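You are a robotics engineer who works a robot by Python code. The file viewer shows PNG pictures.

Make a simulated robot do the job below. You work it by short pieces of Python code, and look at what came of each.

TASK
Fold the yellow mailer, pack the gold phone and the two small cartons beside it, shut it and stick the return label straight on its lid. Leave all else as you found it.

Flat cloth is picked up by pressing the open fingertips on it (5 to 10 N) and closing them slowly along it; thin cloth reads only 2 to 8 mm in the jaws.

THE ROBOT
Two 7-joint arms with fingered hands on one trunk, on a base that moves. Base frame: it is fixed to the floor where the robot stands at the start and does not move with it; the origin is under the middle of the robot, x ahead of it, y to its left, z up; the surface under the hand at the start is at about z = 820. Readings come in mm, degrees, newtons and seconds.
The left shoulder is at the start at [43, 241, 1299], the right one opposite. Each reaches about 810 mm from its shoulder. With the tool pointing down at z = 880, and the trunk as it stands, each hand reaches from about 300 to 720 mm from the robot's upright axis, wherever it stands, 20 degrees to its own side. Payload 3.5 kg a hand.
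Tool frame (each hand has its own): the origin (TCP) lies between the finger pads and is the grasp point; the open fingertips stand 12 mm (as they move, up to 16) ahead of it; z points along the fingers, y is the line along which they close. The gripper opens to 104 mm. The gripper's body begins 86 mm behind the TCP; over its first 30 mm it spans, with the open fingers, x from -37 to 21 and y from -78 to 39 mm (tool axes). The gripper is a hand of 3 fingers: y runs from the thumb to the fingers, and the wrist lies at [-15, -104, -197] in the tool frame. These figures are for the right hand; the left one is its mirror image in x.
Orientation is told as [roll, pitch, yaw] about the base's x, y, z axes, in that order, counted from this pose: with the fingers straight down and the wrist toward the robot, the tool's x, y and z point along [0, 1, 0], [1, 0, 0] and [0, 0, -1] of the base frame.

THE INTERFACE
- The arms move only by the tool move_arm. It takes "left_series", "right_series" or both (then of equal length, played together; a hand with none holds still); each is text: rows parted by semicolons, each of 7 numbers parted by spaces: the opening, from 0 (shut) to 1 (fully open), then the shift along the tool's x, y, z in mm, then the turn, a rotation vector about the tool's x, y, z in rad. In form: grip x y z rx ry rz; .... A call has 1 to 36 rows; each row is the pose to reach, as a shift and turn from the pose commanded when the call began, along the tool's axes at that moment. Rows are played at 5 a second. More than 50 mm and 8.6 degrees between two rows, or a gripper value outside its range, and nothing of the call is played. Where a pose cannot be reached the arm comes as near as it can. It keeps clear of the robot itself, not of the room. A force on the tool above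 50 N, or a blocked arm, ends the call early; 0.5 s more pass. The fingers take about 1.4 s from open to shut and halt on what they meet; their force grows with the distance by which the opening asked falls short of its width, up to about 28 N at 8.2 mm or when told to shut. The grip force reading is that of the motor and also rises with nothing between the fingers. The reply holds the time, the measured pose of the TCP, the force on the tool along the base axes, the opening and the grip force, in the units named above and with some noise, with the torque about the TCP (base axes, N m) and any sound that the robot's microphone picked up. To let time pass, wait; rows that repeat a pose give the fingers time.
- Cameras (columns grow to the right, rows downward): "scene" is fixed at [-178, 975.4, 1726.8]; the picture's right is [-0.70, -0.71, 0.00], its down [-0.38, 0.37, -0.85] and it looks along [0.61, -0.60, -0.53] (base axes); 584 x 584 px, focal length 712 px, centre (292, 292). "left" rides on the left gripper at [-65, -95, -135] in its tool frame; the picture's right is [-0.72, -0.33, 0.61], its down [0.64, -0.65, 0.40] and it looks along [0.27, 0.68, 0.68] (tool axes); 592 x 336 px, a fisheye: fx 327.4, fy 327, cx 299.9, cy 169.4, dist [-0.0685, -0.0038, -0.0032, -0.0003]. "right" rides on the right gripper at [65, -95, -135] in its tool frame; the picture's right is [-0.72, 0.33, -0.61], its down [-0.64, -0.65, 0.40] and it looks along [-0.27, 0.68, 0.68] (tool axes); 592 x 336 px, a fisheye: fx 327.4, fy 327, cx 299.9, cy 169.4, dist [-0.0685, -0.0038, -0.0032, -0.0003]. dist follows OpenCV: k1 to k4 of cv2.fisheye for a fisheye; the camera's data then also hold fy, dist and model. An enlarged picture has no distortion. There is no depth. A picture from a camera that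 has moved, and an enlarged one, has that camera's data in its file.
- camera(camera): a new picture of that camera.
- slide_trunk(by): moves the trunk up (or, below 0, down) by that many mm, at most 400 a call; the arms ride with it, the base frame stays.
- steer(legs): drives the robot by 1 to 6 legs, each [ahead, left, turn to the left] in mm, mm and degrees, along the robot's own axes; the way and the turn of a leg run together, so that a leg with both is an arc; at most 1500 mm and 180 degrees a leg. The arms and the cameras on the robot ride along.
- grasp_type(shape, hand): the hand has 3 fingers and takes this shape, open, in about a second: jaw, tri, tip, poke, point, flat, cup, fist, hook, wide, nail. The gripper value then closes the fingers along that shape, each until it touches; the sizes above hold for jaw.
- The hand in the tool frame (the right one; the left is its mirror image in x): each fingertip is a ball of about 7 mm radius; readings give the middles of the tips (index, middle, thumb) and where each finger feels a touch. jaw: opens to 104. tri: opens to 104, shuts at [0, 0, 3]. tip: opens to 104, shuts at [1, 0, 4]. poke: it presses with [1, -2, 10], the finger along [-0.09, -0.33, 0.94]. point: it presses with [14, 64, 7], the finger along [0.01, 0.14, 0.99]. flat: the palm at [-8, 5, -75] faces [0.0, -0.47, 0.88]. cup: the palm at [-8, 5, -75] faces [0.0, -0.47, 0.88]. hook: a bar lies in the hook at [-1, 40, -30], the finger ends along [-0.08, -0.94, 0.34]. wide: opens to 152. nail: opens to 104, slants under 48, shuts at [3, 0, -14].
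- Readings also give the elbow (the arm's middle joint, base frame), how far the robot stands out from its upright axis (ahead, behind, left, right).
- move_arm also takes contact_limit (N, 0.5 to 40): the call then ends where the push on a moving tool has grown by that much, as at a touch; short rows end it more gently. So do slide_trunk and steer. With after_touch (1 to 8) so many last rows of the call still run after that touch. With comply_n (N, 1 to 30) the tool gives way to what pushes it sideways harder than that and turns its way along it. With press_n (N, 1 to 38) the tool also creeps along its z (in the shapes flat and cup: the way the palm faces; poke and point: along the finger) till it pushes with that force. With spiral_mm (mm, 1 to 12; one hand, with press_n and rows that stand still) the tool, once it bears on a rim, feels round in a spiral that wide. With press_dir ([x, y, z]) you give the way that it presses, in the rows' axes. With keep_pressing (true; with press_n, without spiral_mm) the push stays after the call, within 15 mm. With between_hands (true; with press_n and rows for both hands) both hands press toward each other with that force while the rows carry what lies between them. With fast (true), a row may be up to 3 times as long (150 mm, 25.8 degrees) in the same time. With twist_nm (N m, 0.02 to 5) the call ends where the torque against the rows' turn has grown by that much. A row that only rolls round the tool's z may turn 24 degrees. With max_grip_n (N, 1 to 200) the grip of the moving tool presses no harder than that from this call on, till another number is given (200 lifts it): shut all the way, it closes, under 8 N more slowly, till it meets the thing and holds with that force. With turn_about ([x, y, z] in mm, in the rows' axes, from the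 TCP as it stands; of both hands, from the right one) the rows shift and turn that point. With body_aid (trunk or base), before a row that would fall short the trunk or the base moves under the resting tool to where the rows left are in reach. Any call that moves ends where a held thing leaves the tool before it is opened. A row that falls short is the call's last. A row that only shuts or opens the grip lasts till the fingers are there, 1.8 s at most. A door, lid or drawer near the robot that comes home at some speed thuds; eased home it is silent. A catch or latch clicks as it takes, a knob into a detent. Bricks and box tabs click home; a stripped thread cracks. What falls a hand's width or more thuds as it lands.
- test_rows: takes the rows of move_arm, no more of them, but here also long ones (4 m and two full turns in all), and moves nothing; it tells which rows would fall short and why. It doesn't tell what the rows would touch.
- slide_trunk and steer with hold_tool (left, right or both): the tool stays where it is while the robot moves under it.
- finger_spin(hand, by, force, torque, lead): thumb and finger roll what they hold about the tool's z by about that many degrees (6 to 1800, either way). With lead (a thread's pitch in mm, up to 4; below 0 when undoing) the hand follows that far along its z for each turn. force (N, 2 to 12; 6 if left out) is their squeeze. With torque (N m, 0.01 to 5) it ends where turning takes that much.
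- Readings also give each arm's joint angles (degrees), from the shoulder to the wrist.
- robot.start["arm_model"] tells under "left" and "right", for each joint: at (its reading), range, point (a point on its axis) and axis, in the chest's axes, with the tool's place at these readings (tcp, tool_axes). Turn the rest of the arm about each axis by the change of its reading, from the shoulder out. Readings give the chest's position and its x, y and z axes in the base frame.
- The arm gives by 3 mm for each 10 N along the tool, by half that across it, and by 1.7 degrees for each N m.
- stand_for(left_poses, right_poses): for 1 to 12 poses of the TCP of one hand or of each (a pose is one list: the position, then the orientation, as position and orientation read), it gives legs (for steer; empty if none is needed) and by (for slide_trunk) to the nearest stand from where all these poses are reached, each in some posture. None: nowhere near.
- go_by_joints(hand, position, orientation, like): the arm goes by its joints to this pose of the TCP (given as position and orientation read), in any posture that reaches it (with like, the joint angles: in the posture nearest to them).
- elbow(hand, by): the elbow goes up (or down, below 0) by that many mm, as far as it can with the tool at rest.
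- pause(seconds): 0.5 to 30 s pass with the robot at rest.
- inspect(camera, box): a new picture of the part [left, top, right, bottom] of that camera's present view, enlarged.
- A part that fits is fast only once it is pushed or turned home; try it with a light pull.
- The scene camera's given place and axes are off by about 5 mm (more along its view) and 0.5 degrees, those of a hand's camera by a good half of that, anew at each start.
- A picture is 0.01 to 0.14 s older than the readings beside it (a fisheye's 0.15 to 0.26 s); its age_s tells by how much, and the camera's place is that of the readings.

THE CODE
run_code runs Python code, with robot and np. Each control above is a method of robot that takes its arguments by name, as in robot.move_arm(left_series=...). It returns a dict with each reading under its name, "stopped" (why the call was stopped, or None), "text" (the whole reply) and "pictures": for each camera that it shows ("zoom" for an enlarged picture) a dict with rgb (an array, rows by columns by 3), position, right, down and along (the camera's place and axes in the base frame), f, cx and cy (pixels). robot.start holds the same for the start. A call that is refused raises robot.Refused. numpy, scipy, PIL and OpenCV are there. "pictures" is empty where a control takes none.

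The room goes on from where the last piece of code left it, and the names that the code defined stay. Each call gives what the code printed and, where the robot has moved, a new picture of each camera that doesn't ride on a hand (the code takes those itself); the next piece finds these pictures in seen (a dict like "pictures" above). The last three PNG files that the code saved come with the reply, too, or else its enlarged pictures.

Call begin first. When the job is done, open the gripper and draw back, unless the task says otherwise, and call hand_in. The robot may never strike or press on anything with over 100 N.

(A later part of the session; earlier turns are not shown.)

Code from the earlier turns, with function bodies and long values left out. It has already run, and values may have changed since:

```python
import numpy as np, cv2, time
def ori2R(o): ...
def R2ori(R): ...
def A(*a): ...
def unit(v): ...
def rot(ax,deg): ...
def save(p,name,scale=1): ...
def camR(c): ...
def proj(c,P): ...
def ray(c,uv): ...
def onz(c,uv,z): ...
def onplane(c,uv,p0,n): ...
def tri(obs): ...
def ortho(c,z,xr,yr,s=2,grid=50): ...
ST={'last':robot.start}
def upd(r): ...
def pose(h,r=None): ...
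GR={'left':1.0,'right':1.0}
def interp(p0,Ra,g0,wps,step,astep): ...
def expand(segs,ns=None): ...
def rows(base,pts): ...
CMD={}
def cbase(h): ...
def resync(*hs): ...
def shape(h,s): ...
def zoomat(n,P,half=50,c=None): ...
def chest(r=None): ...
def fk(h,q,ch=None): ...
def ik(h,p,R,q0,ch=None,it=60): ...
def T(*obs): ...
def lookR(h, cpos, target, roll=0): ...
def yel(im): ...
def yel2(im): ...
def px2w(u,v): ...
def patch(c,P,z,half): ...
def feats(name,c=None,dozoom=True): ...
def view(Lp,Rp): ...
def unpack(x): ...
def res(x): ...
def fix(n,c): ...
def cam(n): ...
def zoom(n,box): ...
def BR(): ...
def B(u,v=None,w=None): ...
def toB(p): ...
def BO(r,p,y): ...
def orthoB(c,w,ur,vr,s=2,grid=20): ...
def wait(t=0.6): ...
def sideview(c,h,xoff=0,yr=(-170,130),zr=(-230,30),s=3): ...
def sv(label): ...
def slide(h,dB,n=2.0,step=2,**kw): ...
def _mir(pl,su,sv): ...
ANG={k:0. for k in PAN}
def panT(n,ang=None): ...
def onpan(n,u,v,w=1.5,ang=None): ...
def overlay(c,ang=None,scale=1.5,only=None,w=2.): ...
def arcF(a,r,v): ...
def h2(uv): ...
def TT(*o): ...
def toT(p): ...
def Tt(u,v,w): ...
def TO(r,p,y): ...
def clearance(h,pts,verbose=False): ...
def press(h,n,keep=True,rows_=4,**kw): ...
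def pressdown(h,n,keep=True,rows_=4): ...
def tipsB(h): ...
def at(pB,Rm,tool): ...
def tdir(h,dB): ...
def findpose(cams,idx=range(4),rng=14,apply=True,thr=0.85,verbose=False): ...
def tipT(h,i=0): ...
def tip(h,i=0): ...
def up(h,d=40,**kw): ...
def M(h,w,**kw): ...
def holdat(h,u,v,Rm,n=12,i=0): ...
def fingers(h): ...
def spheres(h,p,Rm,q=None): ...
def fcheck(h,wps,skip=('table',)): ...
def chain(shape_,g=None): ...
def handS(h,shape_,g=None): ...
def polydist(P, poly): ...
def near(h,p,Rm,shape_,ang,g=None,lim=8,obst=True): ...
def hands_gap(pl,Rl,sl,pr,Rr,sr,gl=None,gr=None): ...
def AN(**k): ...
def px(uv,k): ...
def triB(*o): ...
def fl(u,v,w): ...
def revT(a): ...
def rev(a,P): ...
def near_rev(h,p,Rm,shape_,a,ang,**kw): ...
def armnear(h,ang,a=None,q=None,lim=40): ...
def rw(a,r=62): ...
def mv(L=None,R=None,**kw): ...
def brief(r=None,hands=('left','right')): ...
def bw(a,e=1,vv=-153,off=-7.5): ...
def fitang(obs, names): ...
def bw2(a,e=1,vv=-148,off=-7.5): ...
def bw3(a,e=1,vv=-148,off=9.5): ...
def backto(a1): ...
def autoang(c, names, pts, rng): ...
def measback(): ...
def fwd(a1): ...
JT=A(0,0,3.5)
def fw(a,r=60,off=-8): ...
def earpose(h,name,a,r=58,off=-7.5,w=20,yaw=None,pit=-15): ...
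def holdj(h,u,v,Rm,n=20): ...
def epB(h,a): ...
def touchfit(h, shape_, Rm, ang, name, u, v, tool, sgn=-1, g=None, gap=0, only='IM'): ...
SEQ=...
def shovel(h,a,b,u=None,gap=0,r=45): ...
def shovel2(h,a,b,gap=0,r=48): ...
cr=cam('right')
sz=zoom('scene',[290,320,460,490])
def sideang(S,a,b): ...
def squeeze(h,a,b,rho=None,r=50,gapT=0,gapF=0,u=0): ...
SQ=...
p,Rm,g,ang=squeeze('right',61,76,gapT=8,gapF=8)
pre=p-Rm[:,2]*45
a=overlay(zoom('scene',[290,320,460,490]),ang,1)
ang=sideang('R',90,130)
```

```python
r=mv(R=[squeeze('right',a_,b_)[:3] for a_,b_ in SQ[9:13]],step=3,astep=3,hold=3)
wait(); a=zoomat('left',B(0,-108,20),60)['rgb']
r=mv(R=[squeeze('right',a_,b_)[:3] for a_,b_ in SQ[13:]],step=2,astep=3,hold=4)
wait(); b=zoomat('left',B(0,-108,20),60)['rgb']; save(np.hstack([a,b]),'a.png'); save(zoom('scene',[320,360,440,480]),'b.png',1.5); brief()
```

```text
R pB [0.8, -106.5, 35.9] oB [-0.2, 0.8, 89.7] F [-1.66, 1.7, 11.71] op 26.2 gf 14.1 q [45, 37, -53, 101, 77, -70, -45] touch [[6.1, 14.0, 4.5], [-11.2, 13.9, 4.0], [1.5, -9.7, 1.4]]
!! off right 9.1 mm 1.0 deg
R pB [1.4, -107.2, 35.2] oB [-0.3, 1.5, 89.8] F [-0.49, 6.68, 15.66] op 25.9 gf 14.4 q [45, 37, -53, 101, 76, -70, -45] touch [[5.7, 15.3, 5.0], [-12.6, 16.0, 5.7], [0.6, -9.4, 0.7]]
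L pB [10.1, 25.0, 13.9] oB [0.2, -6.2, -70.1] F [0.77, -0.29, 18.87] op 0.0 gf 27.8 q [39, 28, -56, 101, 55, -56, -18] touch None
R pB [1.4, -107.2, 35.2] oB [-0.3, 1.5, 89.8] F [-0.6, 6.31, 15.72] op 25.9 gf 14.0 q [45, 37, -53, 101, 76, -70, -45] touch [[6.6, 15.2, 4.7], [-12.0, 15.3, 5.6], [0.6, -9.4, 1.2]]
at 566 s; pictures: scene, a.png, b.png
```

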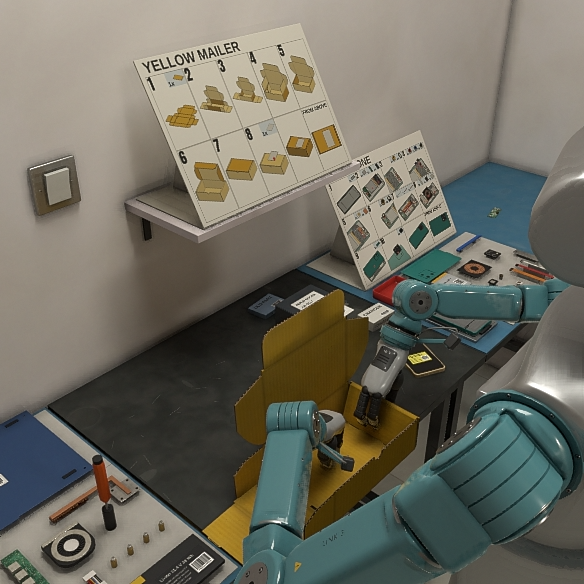

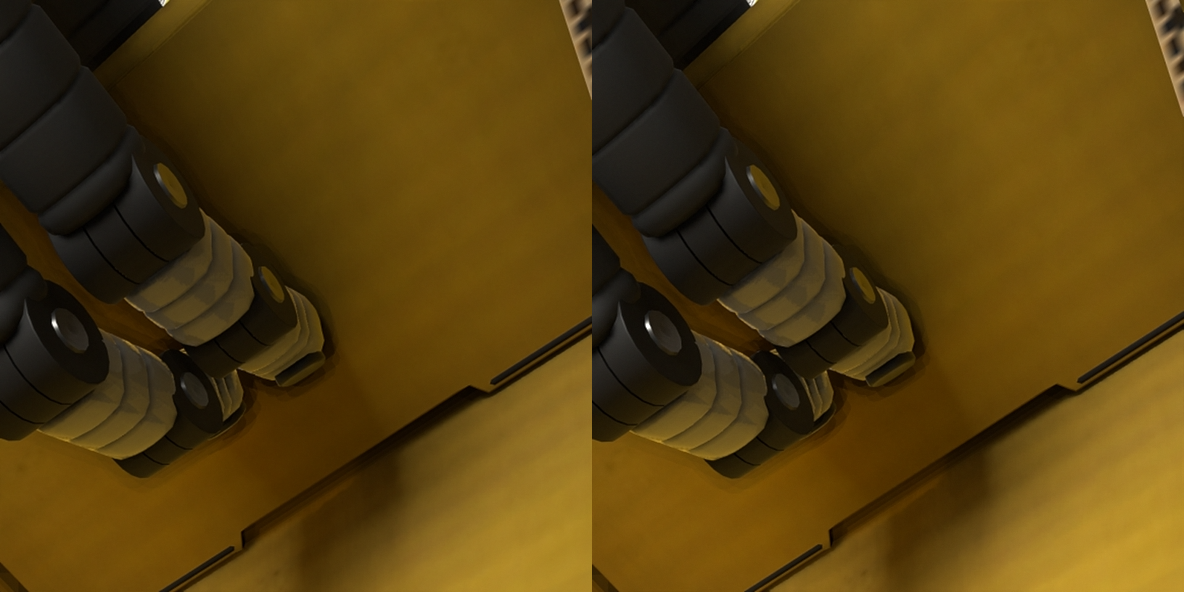

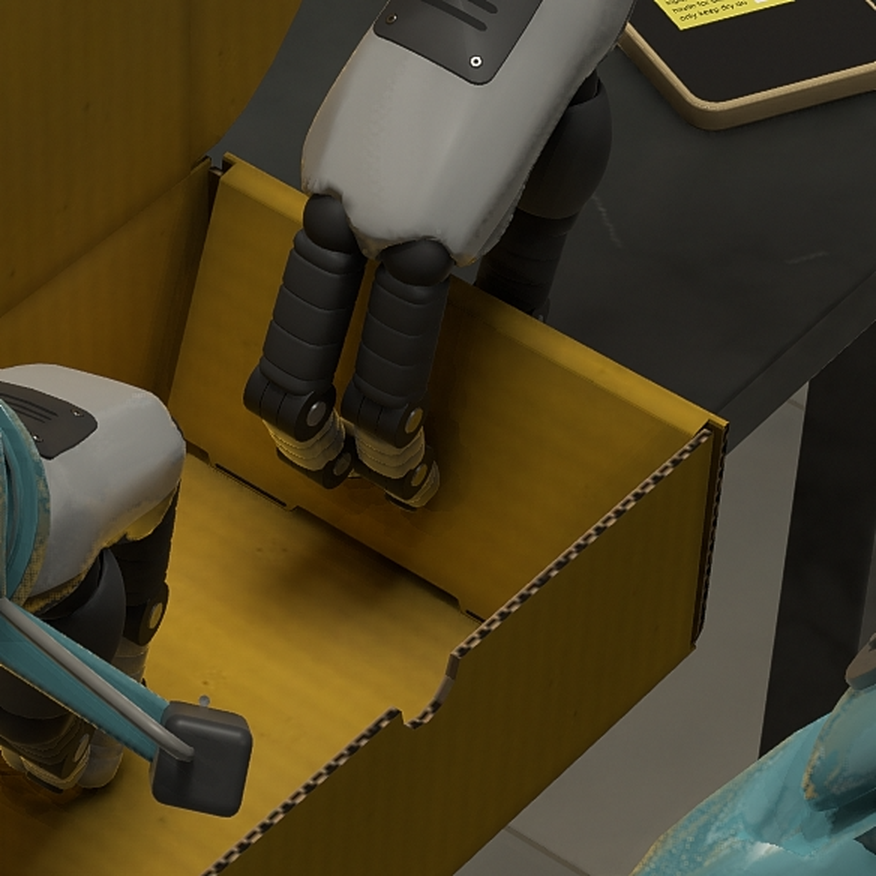

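```python
resync('right'); p0,Rm=pose('right'); g=GR['right']
# commanded pose is still the last row; go back up to the measured place
pc=squeeze('right',90,180)[0]; CMD['right']=(pc,squeeze('right',90,180)[1])
r=mv(R=(p0+A(0,0,1),None),step=2,hold=4)
wait(); a=zoomat('right',B(-72,-112,60),45); b=zoomat('left',B(-40,-100,10),45); save(np.hstack([a['rgb'],b['rgb']]),'a.png'); save(zoom('scene',[385,395,435,445]),'b.png',1.3)
```

```text
R pB [0.4, -106.4, 35.7] oB [-0.1, 2.4, 89.8] F [-1.48, 1.15, 3.93] op 24.4 gf 14.1 q [45, 37, -54, 101, 76, -71, -44] touch [[5.0, 12.7, 5.0], [-11.7, 12.5, 4.6], [-0.2, -10.1, 1.3]]
at 569 s; pictures: scene, a.png, b.png
```

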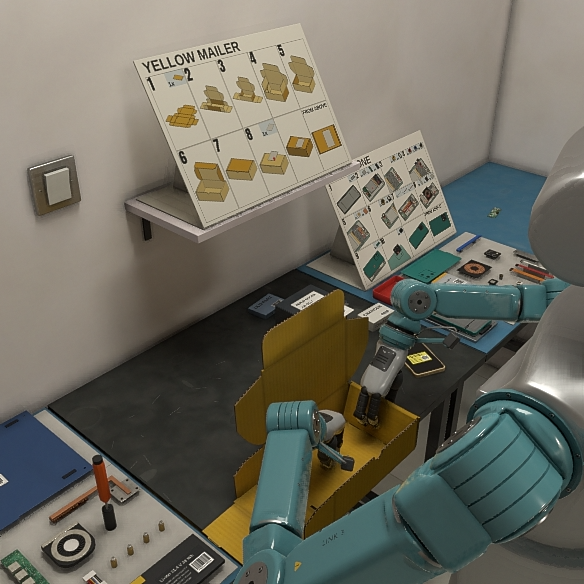

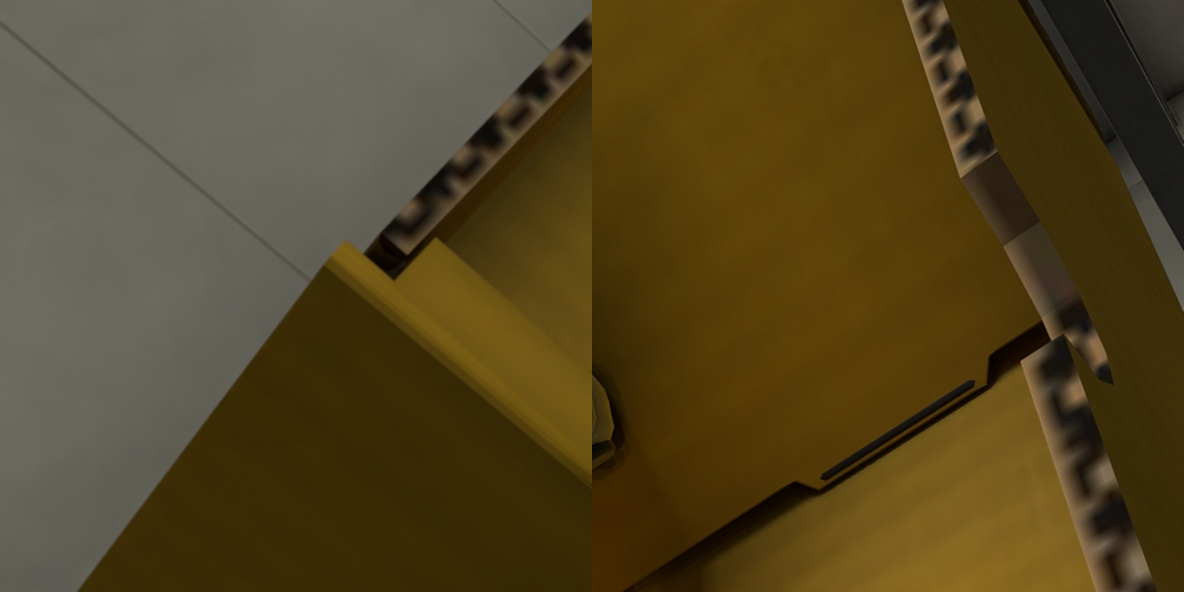

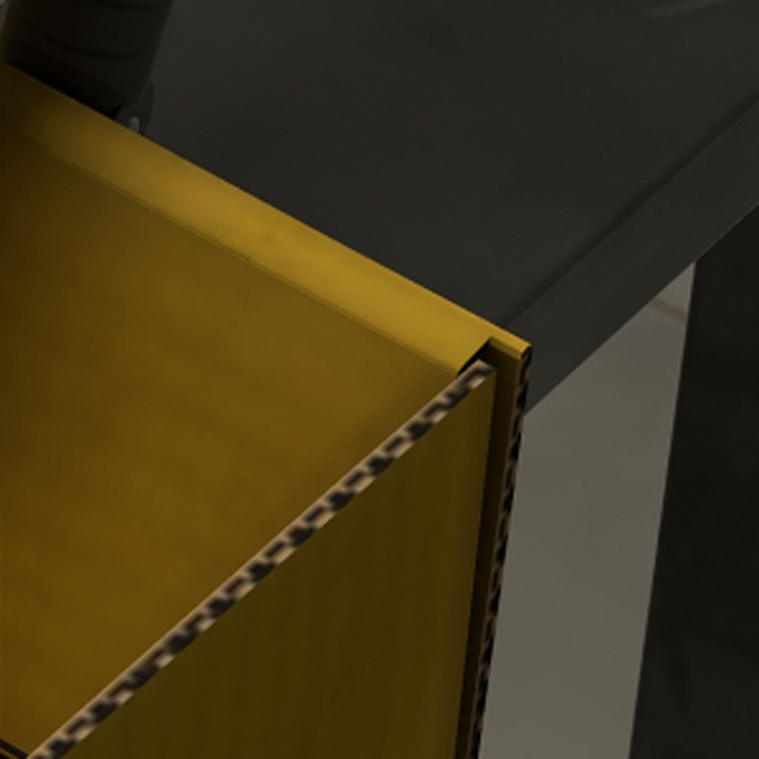

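```python
print(toB(onz(b,(820,490) and (820-592,490),822)).round(1), toB(onz(b,(987-592,385),822)).round(1))
def still(h,g,n,**kw):
    r=upd(robot.move_arm(**{h+'_series':'; '.join(['%.3f 0 0 0 0 0 0'%g]*n)},**kw)); GR[h]=g; resync(h); brief(r,(h,)); return r
r=still('right',0.0,10,comply_n=1.5,max_grip_n=28)
wait(); a=zoomat('right',B(-72,-112,60),45); b=zoomat('left',B(-40,-100,10),45); save(np.hstack([a['rgb'],b['rgb']]),'a.png'); print(tipsB('right'))
```

```text
[-26.2 -86.3   2. ] [-51.2 -86.4   2. ]
R pB [0.8, -109.2, 36.1] oB [-0.0, 2.4, 89.6] F [-1.14, -2.03, 0.94] op 18.7 gf 28.1 q [45, 37, -54, 101, 76, -71, -44] touch [[4.5, 10.4, 2.5], [-10.4, 10.0, 2.7], [-0.1, -7.8, 1.2]]
[[  -3.2  -96.8   33. ]
 [  10.8  -95.2   33.1]
 [   1.4 -121.3   35.5]]
at 574 s; pictures: scene, a.png
```

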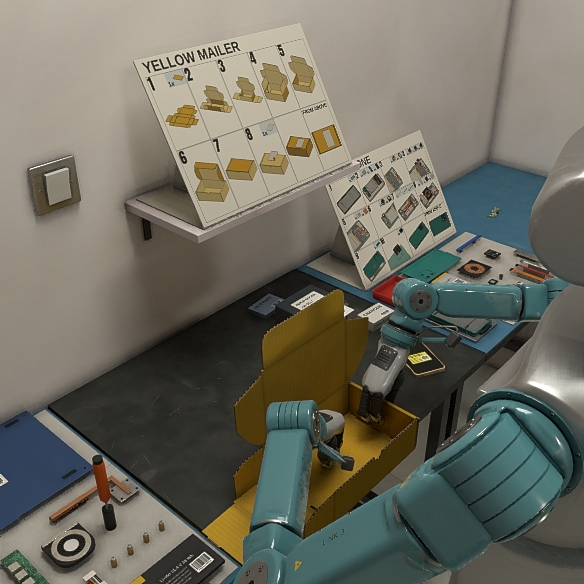

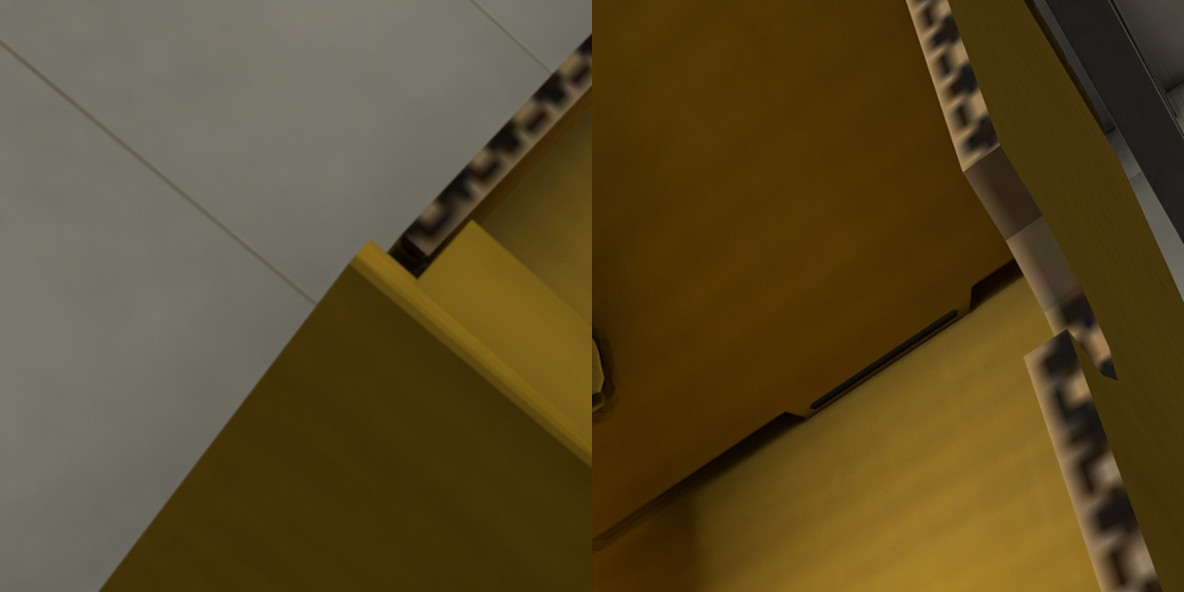

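```python
print(toB(onz(b,(803-592,420),822)).round(1), toB(onz(b,(968-592,312),822)).round(1))
still('right',0.0,3,max_grip_n=7)
p0,Rm=pose('right')
r=mv(R=(p0+A(0,0,-18),None),step=2,hold=2,comply_n=None) if False else mv(R=(p0+BR()@A(0,2,-18),None),step=2,hold=2)
r=still('right',0.0,10,comply_n=1.5,max_grip_n=28)
wait(); a=zoomat('right',B(-72,-112,60),45); b=zoomat('left',B(-40,-100,10),45); save(np.hstack([a['rgb'],b['rgb']]),'a.png'); print(tipsB('right'))
```

```text
[ -25.5 -101.5    2. ] [ -51.4 -101.5    2. ]
R pB [1.7, -109.9, 36.9] oB [0.0, 2.6, 89.6] F [-0.06, -5.79, 0.0] op 11.7 gf 7.7 q [45, 37, -53, 101, 75, -71, -43] touch [[5.7, 3.5, 2.9], None, [0.7, -4.6, 1.8]]
  > heard: click, click
R pB [1.2, -109.5, 20.7] oB [-0.1, 2.6, 89.6] F [0.21, -6.72, 4.08] op 12.7 gf 6.8 q [44, 36, -54, 99, 75, -70, -45] touch [None, None, [1.5, -6.3, 2.0]]
R pB [0.4, -111.7, 21.0] oB [0.1, 2.3, 89.7] F [0.56, -3.16, 0.67] op 10.2 gf 28.0 q [44, 37, -54, 99, 75, -70, -46] touch [[4.2, 5.7, 3.7], [-11.2, 4.9, 2.2], [-0.2, -3.9, 0.8]]
  > heard: click, click
[[  -3.2 -102.8   19.2]
 [  11.4 -101.6   18.9]
 [   1.1 -121.1   19.3]]
at 580 s; pictures: scene, a.png
```

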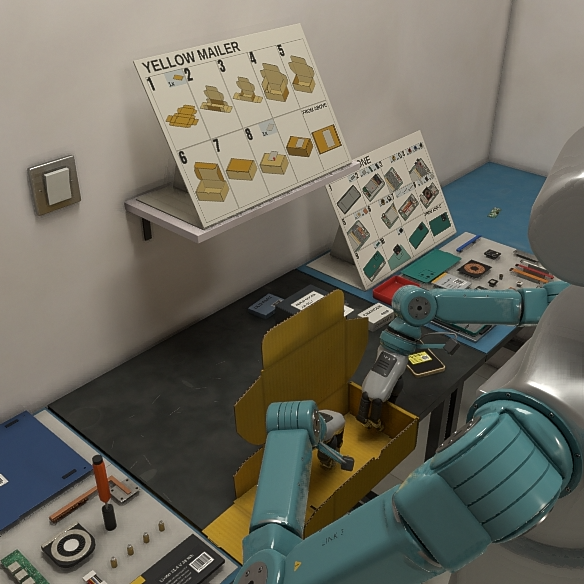

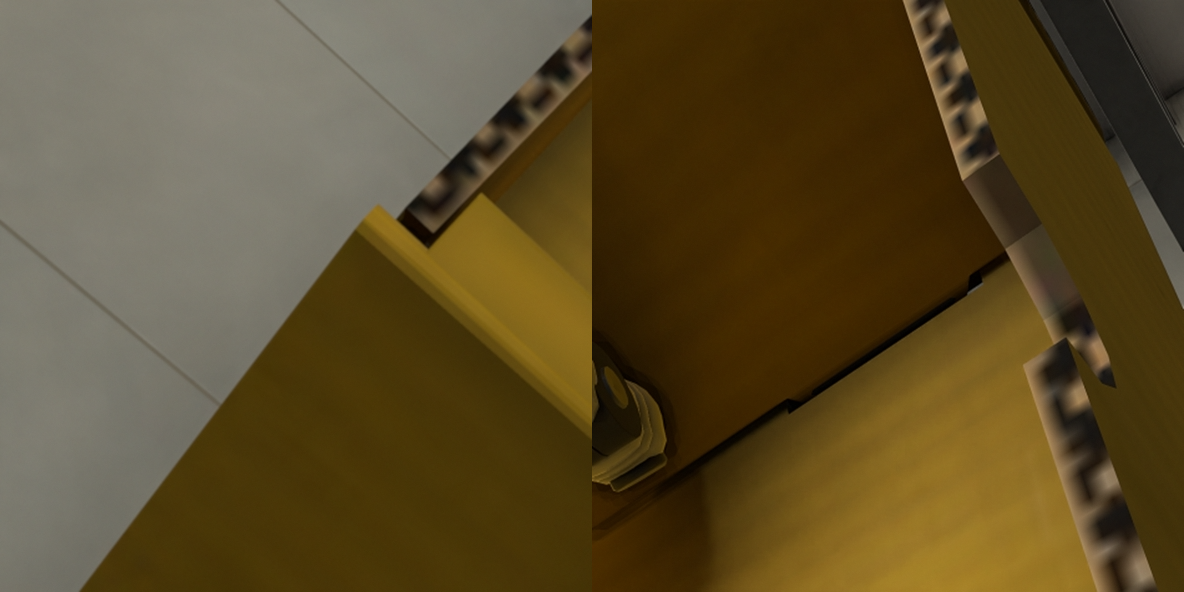

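```python
still('right',0.3,4)
p0,Rm=pose('right'); mv(R=[(p0+A(0,0,85),None),(p0+BR()@A(-10,-70,110),BO(0,0,80))],step=12)
wait(2); ANG.update(sideR=90,topR=90,innerR=90,earFR=90,earBR=90)
save(overlay(zoom('scene',[290,340,450,500])),'b.png'); b=zoomat('left',B(0,-100,10),75); save(b,'a.png',1.5); brief(None,('left',))
```

```text
R pB [-0.0, -111.6, 21.1] oB [-0.1, 2.5, 89.7] F [-0.31, -0.08, -0.47] op 30.6 gf 0.1 q [44, 37, -54, 100, 75, -70, -46] touch None
  > heard: click, click
R pB [-8.6, -182.7, 130.1] oB [0.1, 0.1, 80.2] F [0.9, -0.2, -0.3] op 30.9 gf 0.1 q [45, 53, -41, 115, 86, -74, -35] touch None
L pB [10.3, 24.8, 13.9] oB [0.3, -6.1, -70.1] F [-0.45, 1.39, 19.71] op 0.0 gf 27.9 q [39, 28, -56, 101, 55, -56, -18] touch None
at 588 s; pictures: scene, b.png, a.png
```

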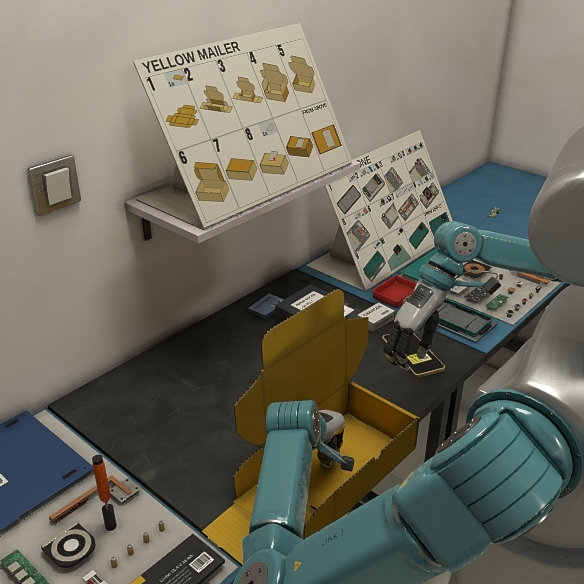

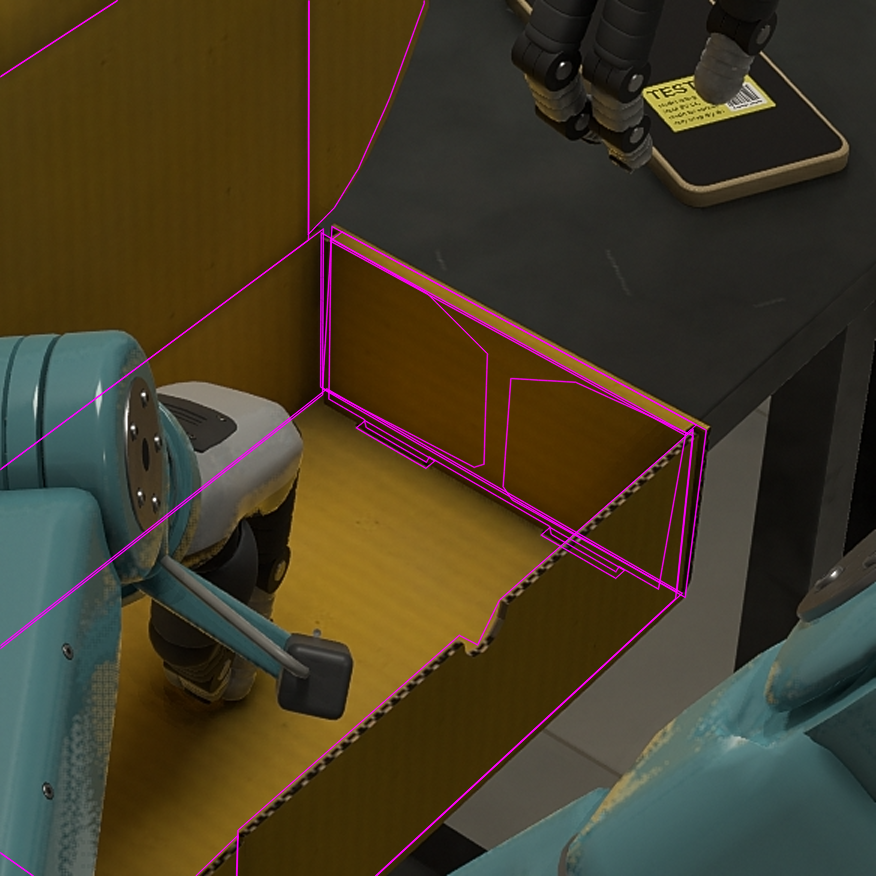

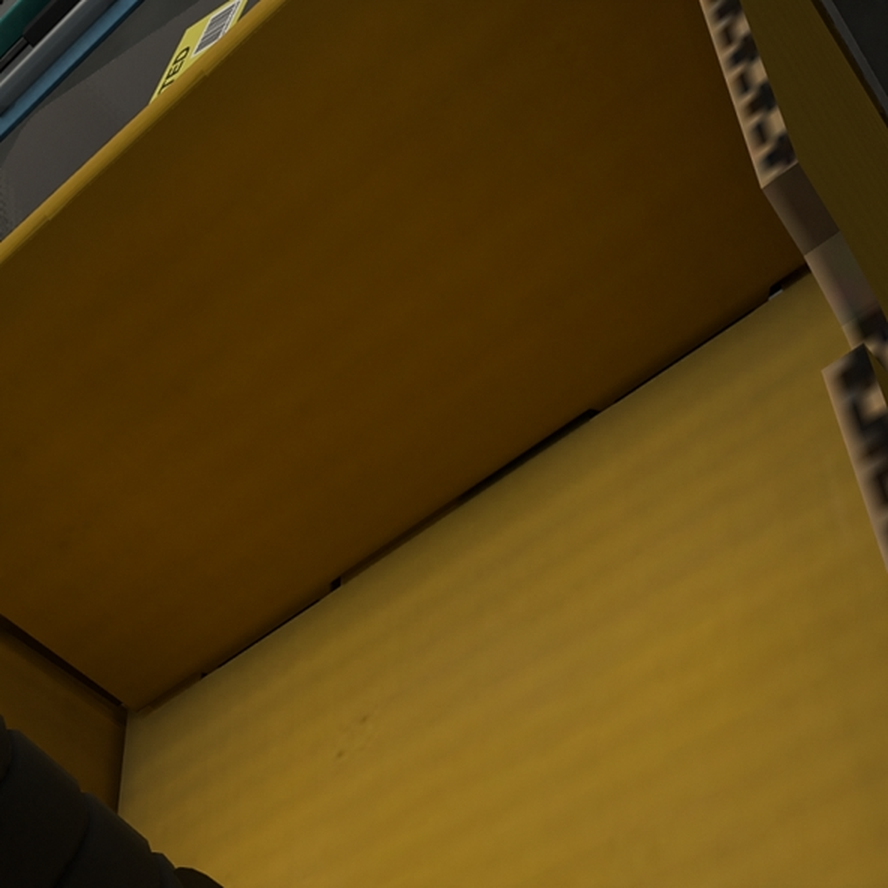

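```python
up('left',115); resync()
mv(L=(B(-40,200,130),BO(0,-10,-70)),quiet=True)
shape('left','point')
mv(R=(None,None,0.0),hold=1,quiet=True,max_grip_n=200)
RhR=BO(0,-5,70)
print(near('right',at((10,-25,9),RhR,JT),RhR,'jaw',ANG,g=0,lim=15))
holdj('right',10,-25,RhR)
wait(); cl=cam('left'); cr=cam('right'); sz=zoom('scene',[200,330,454,584]); findpose([sz,cl,cr],idx=[0,1,6,7],rng=10)
save(np.vstack([overlay(cl),overlay(cr)]),'a.png')
def epB(h,a,**k): return earpose(h,'earBR' if h=='right' else 'earBL',a,**{**dict(r=57,yaw=np.interp(a,[0,60,138],[78,80,88])),**k})
for f,nm in ((lambda a:earpose('left','earFL',a),'F'),(lambda a:epB('left',a),'B')):
    for a in (0,45,90,138):
        p,Rm,ang=f(a); print(nm,a,near('left',p,Rm,'point',ang,lim=8),hands_gap(p,Rm,'point',*pose('right'),'jaw',gr=0))
    mv(L=[f(a)[:2] for a in range(0,136,15)],test=True)
```

```text
!! off left 10.5 mm 1.1 deg
{'I1:floor+': 12, 'I2:floor+': 4, 'I2t:floor+': 0, 'M1:floor+': 13, 'M2:floor+': 5, 'M2t:floor+': 0, 'T2:floor+': 6, 'T2t:floor+': 0, 'T2t:table': 6}
STOPPED: stopped in row 6 (right hand): the force on the tool changed by as much as was asked; the commanded pose now l
R pB [7.1, -23.7, 13.5] oB [0.1, -5.4, 69.8] F [-0.4, 0.0, 0.3] op 0.2 gf 27.9 q [39, 29, -56, 103, 55, -57, -18] touch None
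R pB [7.5, -23.2, 13.2] oB [-0.1, -5.8, 69.9] F [-2.33, -3.63, 14.32] op 0.2 gf 28.7 q [39, 29, -56, 102, 55, -56, -18] touch None
too few
F 0 {'I0:earFL-': 3, 'I1:earFL-': -1, 'I2:earFL-': 0, 'I2t:earFL-': 0} (184, 'I2t', 'I0')
F 45 {'I1:earFL-': 2, 'I2:earFL-': 1, 'I2t:earFL-': 0, 'T0:leftparts': 18} (158, 'I2t', 'I0')
F 90 {'I1:earFL-': 3, 'I2:earFL-': 1, 'I2t:earFL-': 0} (116, 'I2t', 'I0')
F 138 {'I1:earFL-': 3, 'I2:earFL-': 1, 'I2t:earFL-': 0} (76, 'I1', 'I0')
  [chk] left {} reach 469 ikerr 0.3 [ 39.  37. -46.  84.  98. -71. -79.]
every row is in reach
left fingertips at the last pose, as now bent (base frame): [[367.0, 350.0, 842.0], [401.0, 428.0, 878.0], [367.0, 388.0, 859.0]]
B 0 {'I0:earBL-': -1, 'I1:earBL-': -2, 'I2:earBL-': 0, 'I2t:earBL-': 0, 'T0:leftparts': 13} (166, 'I2t', 'M0')
B 45 {'I1:earBL-': 2, 'I2:earBL-': 1, 'I2t:earBL-': 0} (147, 'I2t', 'M0')
B 90 {'I1:earBL-': 3, 'I2:earBL-': 1, 'I2t:earBL-': 0} (109, 'I2t', 'M0')
B 138 {'I1:earBL-': 1, 'I2:earBL-': 1, 'I2t:earBL-': 0} (65, 'I2t', 'M0')
  [chk] left {} reach 511 ikerr 0.2 [ 39.  35. -43.  82.  95. -65. -72.]
every row is in reach
left fingertips at the last pose, as now bent (base frame): [[422.0, 354.0, 845.0], [438.0, 438.0, 881.0], [414.0, 391.0, 862.0]]
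at 601 s; pictures: scene, a.png
```

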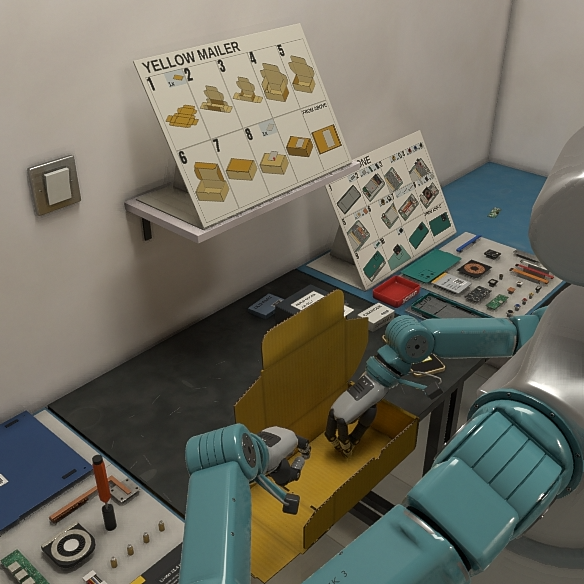

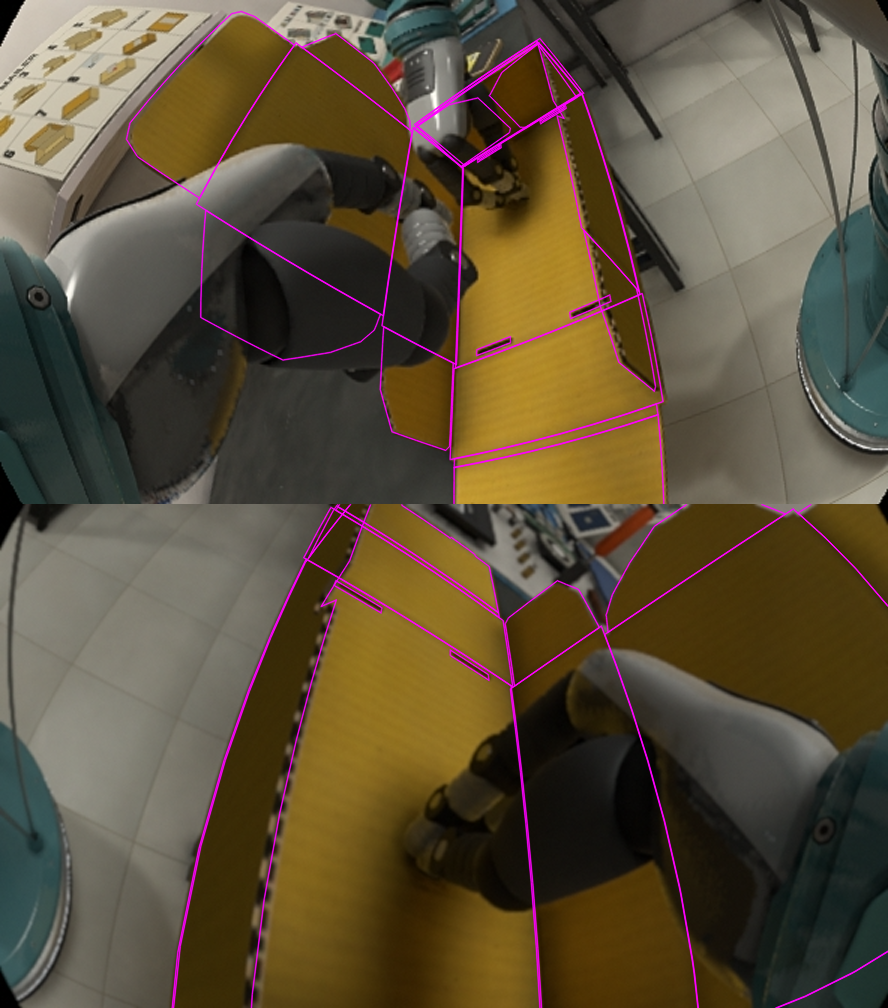

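```python
ANG['front']=90
p,Rm,_=earpose('left','earFL',0,off=-22)
mv(L=[(p+A(0,0,90),Rm),(p,Rm)],quiet=True)
mv(L=[earpose('left','earFL',a)[:2] for a in range(0,139,6)],hold=3)
mv(L=[earpose('left','earFL',a)[:2] for a in range(130,69,-10)],quiet=True)
ANG['earFL']=94
wait(1); a=overlay(cam('right'))
p,Rm,_=epB('left',0,r=92,off=-18,w=24)
print(near('left',p,Rm,'point',ANG))
mv(L=[(pose('left')[0]+BR()@A(0,62,12),None),(p,Rm),epB('left',0,off=-18)[:2]],quiet=True)
mv(L=[epB('left',a)[:2] for a in range(0,139,6)],hold=3)
mv(L=[epB('left',a)[:2] for a in range(130,69,-10)],quiet=True)
mv(L=[(pose('left')[0]+BR()@A(0,40,30),None)],quiet=True)
ANG['earBL']=93
wait(1); save(np.vstack([a,overlay(cam('right'))]),'a.png'); save(overlay(cam('left'),scale=2),'b.png')
```

```text
L pB [-5.0, 133.7, 4.6] oB [-0.2, -14.7, -99.6] F [0.72, 0.78, 0.04] op 95.9 gf 0.1 q [38, 37, -46, 86, 98, -70, -78] touch [[-19.1, 68.6, 5.2], None, None]
{'T1:leftparts': 0}
L pB [40.1, 138.1, 8.5] oB [0.0, -14.8, -88.0] F [-0.55, 1.04, 0.25] op 0.0 gf 0.0 q [40, 36, -46, 82, 97, -63, -72] touch [[-10.0, 69.5, 6.1], None, None]
at 625 s; pictures: scene, a.png, b.png
```

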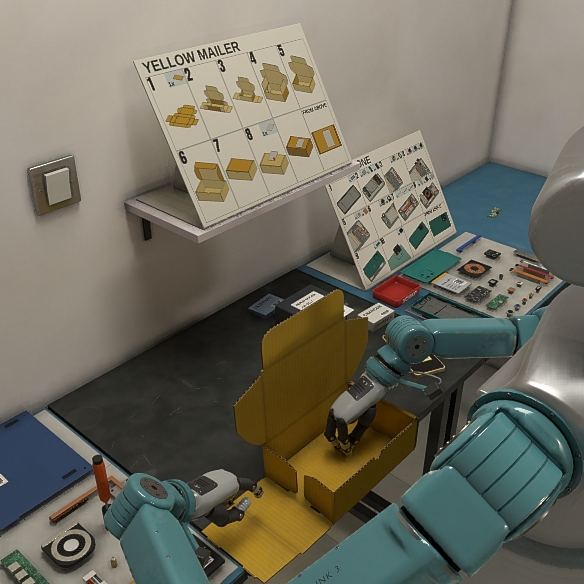

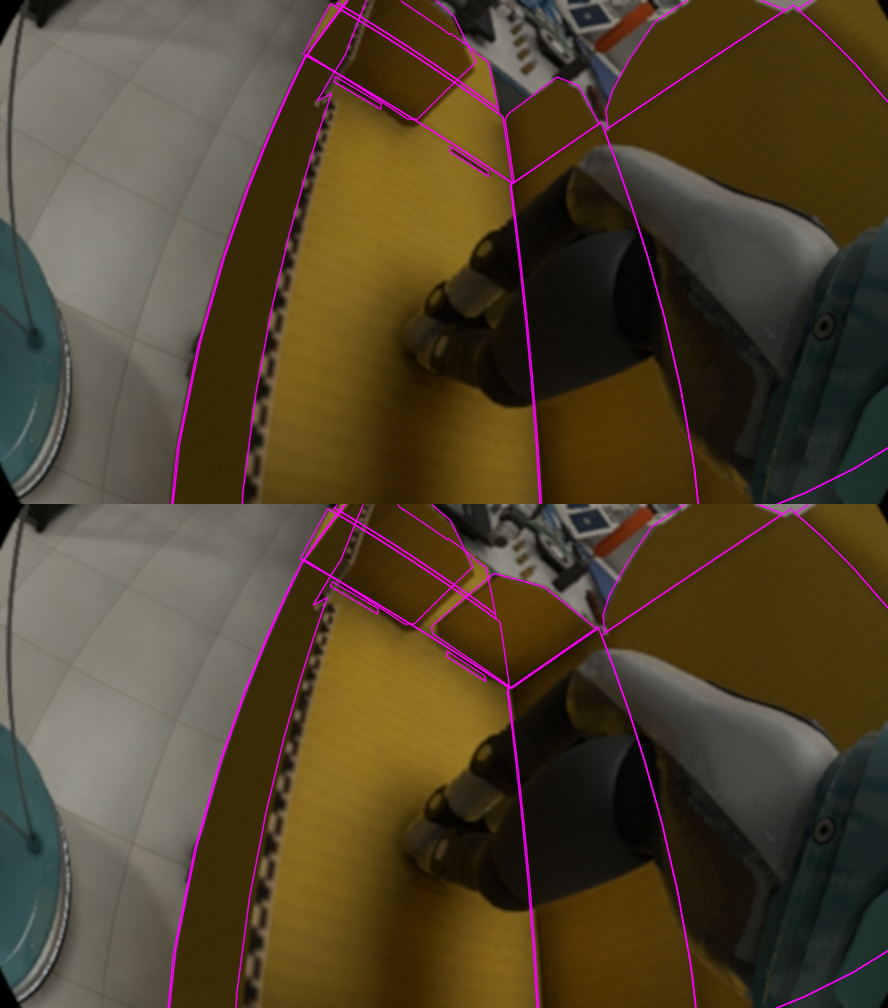

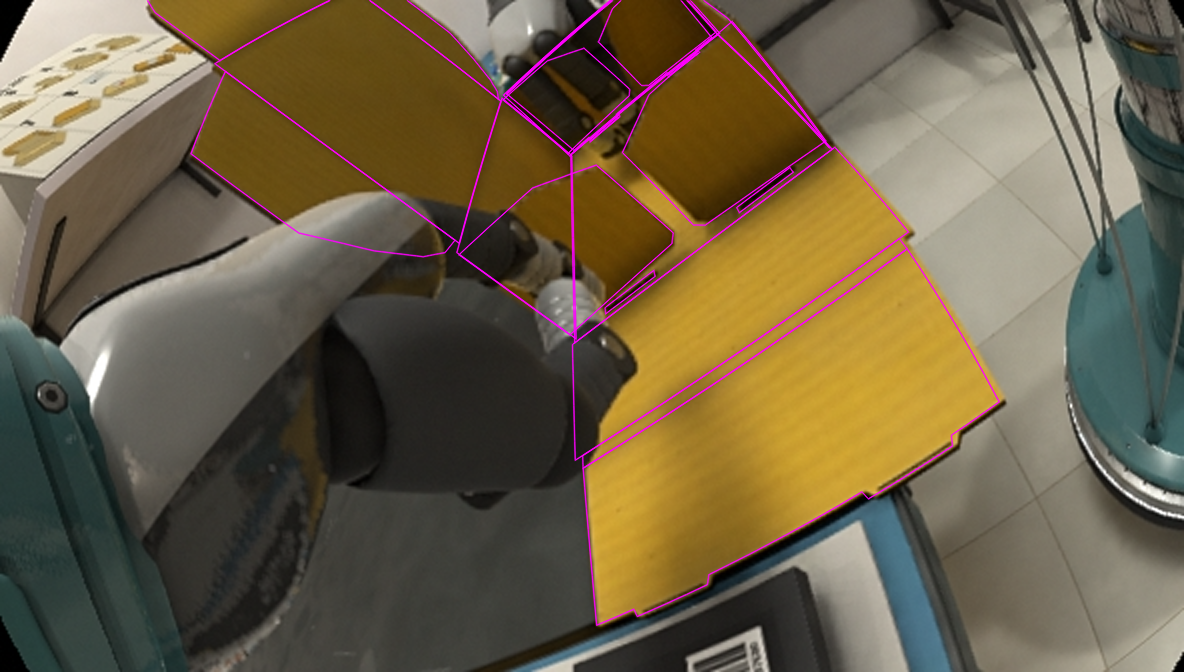

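```python
mv(L=[(B(-20,290,120),BO(0,-10,-70))],quiet=True)
shape('left','flat'); wait(); print(ST['last']['left_fingertips'])
for a,b in SEQ[0:15:2]:
    p,Rm,ang=shovel('left',a,b); print(a,b,near('left',p,Rm,'flat',ang,lim=3),hands_gap(p,Rm,'flat',*pose('right'),'jaw',gr=0))
p,Rm,_=shovel('left',0,0,gap=3); pre=p+BR()@A(-35,0,0)
path=[(pre+BR()@A(30,40,150),BO(0,-15,-45)),(pre+A(0,0,50),Rm),(pre,Rm)]
for q_ in path: print(near('left',*q_,'flat',ANG))
r=mv(L=path+[shovel('left',a,b)[:2] for a,b in SEQ[:15]],test=True)
```

```text
[[-11.9, 96.9, -23.4], [11.3, 105.9, -19.2], [-40.4, 57.3, -47.6]]
0 0 {'M1:innerL-': 0, 'M1:leftparts': 13} (249, 'I2t', 'I1')
16 12 {'I1:innerL-': 0, 'I2:innerL-': 1, 'I2t:innerL-': 2, 'M1:innerL-': 1, 'M2:innerL-': 3, 'M1:leftparts': 12} (234, 'I2t', 'I0')
35 20 {'I2:innerL-': 2, 'I2t:innerL-': 0} (200, 'I2t', 'palm')
55 20 {'I2t:innerL-': 0, 'M2t:innerL-': 1} (165, 'M2t', 'palm')
75 20 {'I2t:innerL-': 2, 'M2t:innerL-': 0} (125, 'M2t', 'palm')
90 20 {'M2t:innerL-': 0} (93, 'M2t', 'palm')
90 40 {'M2t:innerL-': 0} (73, 'M2t', 'palm')
90 60 {'M2t:innerL-': 0} (54, 'M2t', 'palm')
{}
{}
{}
  [chk] left {} reach 358 ikerr 0.3 [ 120.   45. -147.  117.  -57.   14.  135.]
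every row is in reach
left fingertips at the last pose, as now bent (base frame): [[378.0, 347.0, 935.0], [403.0, 344.0, 930.0], [341.0, 377.0, 958.0]]
at 628 s; pictures: scene
```

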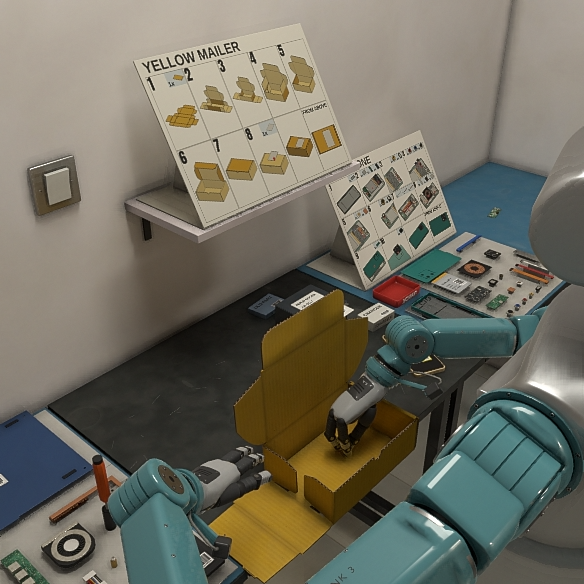

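```python
mv(L=path); mv(L=(p,Rm),step=8,contact_limit=3)
mv(L=[shovel('left',a,b)[:2] for a,b in SEQ[:6]],step=8,hold=3)
wait(); ang=sideang('L',49,10); a=overlay(cam('right'),ang)
mv(L=[shovel('left',a_,b_)[:2] for a_,b_ in SEQ[6:15]],step=8,hold=3); brief(None,('right',))
wait(); ang=sideang('L',90,53); save(np.vstack([a,overlay(cam('right'),ang)]),'a.png'); save(zoomat('left',B(-72,113,70),45),'c.png',1.3)
```

```text
L pB [-174.5, 281.1, -77.2] oB [0.3, -19.8, -21.8] F [0.9, 0.3, 1.2] op 96.1 gf 0.0 q [-45, 14, 12, 116, 79, -26, -72] touch None
L pB [-138.6, 281.2, -75.2] oB [0.2, -19.7, -21.8] F [-0.1, -0.5, 0.1] op 96.1 gf 0.0 q [-38, 14, 12, 115, 70, -29, -62] touch None
L pB [-78.4, 267.8, 44.3] oB [0.1, -20.0, -52.3] F [-0.05, 0.61, -0.17] op 96.1 gf 0.0 q [-22, 39, 14, 123, 84, -55, -54] touch [[-16.1, 104.5, -24.3], None, None]
L pB [-26.5, 169.5, 90.4] oB [0.3, -0.2, -77.1] F [-0.61, 1.92, 0.77] op 96.1 gf 0.1 q [27, 40, -25, 118, 71, -83, -34] touch [None, [9.6, 109.0, -14.6], None]
R pB [9.3, -21.6, 13.1] oB [-0.1, -6.1, 70.0] F [-1.57, -1.42, 19.27] op 0.2 gf 28.0 q [39, 29, -56, 102, 55, -56, -18] touch None
at 644 s; pictures: scene, a.png, c.png
```

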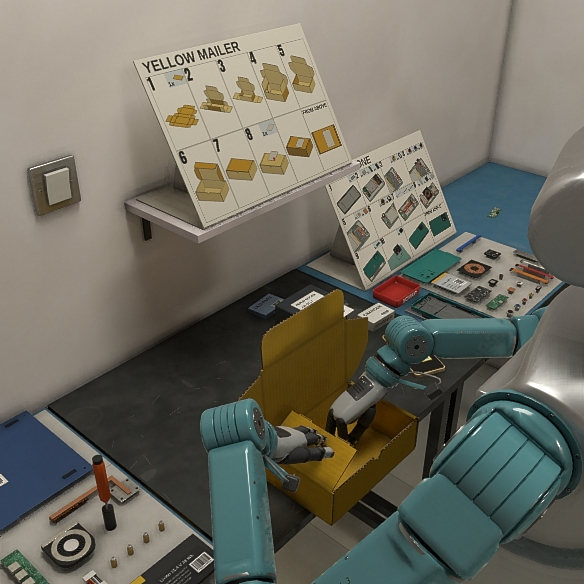

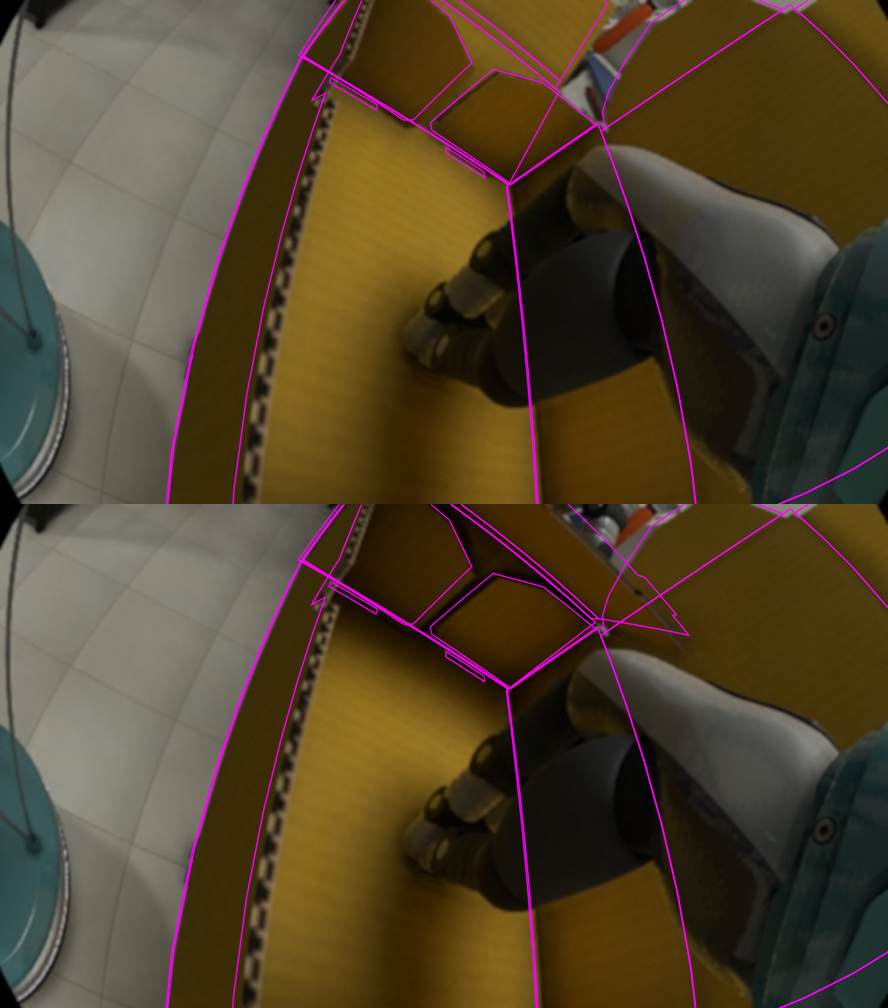

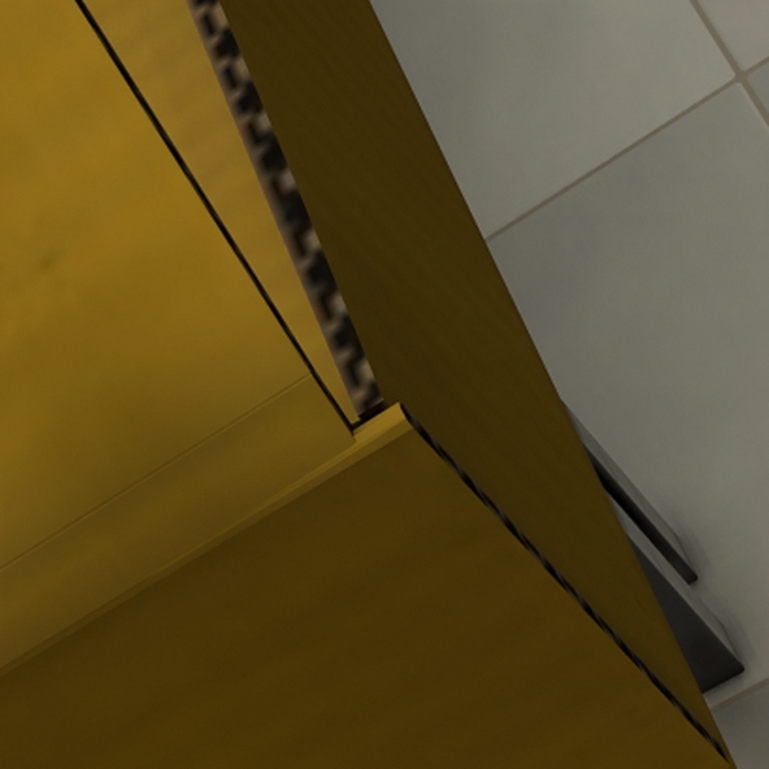

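```python
r=wait(); brief(r)
save(cam('scene'),'s.png',1.5); save(cam('left'),'l.png',1.5); save(cam('right'),'r.png',1.5)
pr,Rr=pose('right')
for b in list(range(66,103,12))+[110,120,130]:
    p,Rm,ang=shovel2('left',90,b)
    print(b,toB(p).round(0),near('left',p,Rm,'flat',ang,lim=4),hands_gap(p,Rm,'flat',pr,Rr,'jaw',gr=0))
```

```text
L pB [-26.6, 169.5, 90.3] oB [0.3, -0.2, -77.1] F [0.27, 1.96, 1.31] op 96.1 gf 0.0 q [27, 40, -25, 118, 71, -83, -34] touch [None, [9.9, 109.4, -14.6], None]
R pB [9.3, -21.6, 13.1] oB [-0.1, -6.1, 70.0] F [-1.77, -1.3, 19.18] op 0.2 gf 28.4 q [39, 29, -56, 102, 55, -56, -18] touch None
66 [-15. 166.  93.] {'M2t:innerL-': 0} (46, 'M2t', 'palm')
78 [-16. 161.  91.] {'I2t:innerL-': 4, 'M2t:innerL-': 0} (38, 'M2t', 'palm')
90 [-16. 157.  89.] {'I2t:innerL-': 3, 'M2t:innerL-': 0} (36, 'M2t', 'palm')
102 [-16. 155.  85.] {'I2t:innerL-': 2, 'M2t:innerL-': 0} (37, 'M2t', 'I0')
110 [-15. 155.  83.] {'I2t:innerL-': 2, 'M2t:innerL-': 0} (39, 'M2t', 'I0')
120 [-15. 154.  85.] {'I2t:innerL-': 2, 'M2:innerL-': 4, 'M2t:innerL-': 0} (41, 'M2t', 'M0')
130 [-14. 154.  88.] {'I2t:innerL-': 2, 'M2:innerL-': 4, 'M2t:innerL-': 0} (45, 'M2t', 'M0')
at 644 s; pictures: scene, s.png, l.png, r.png
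```

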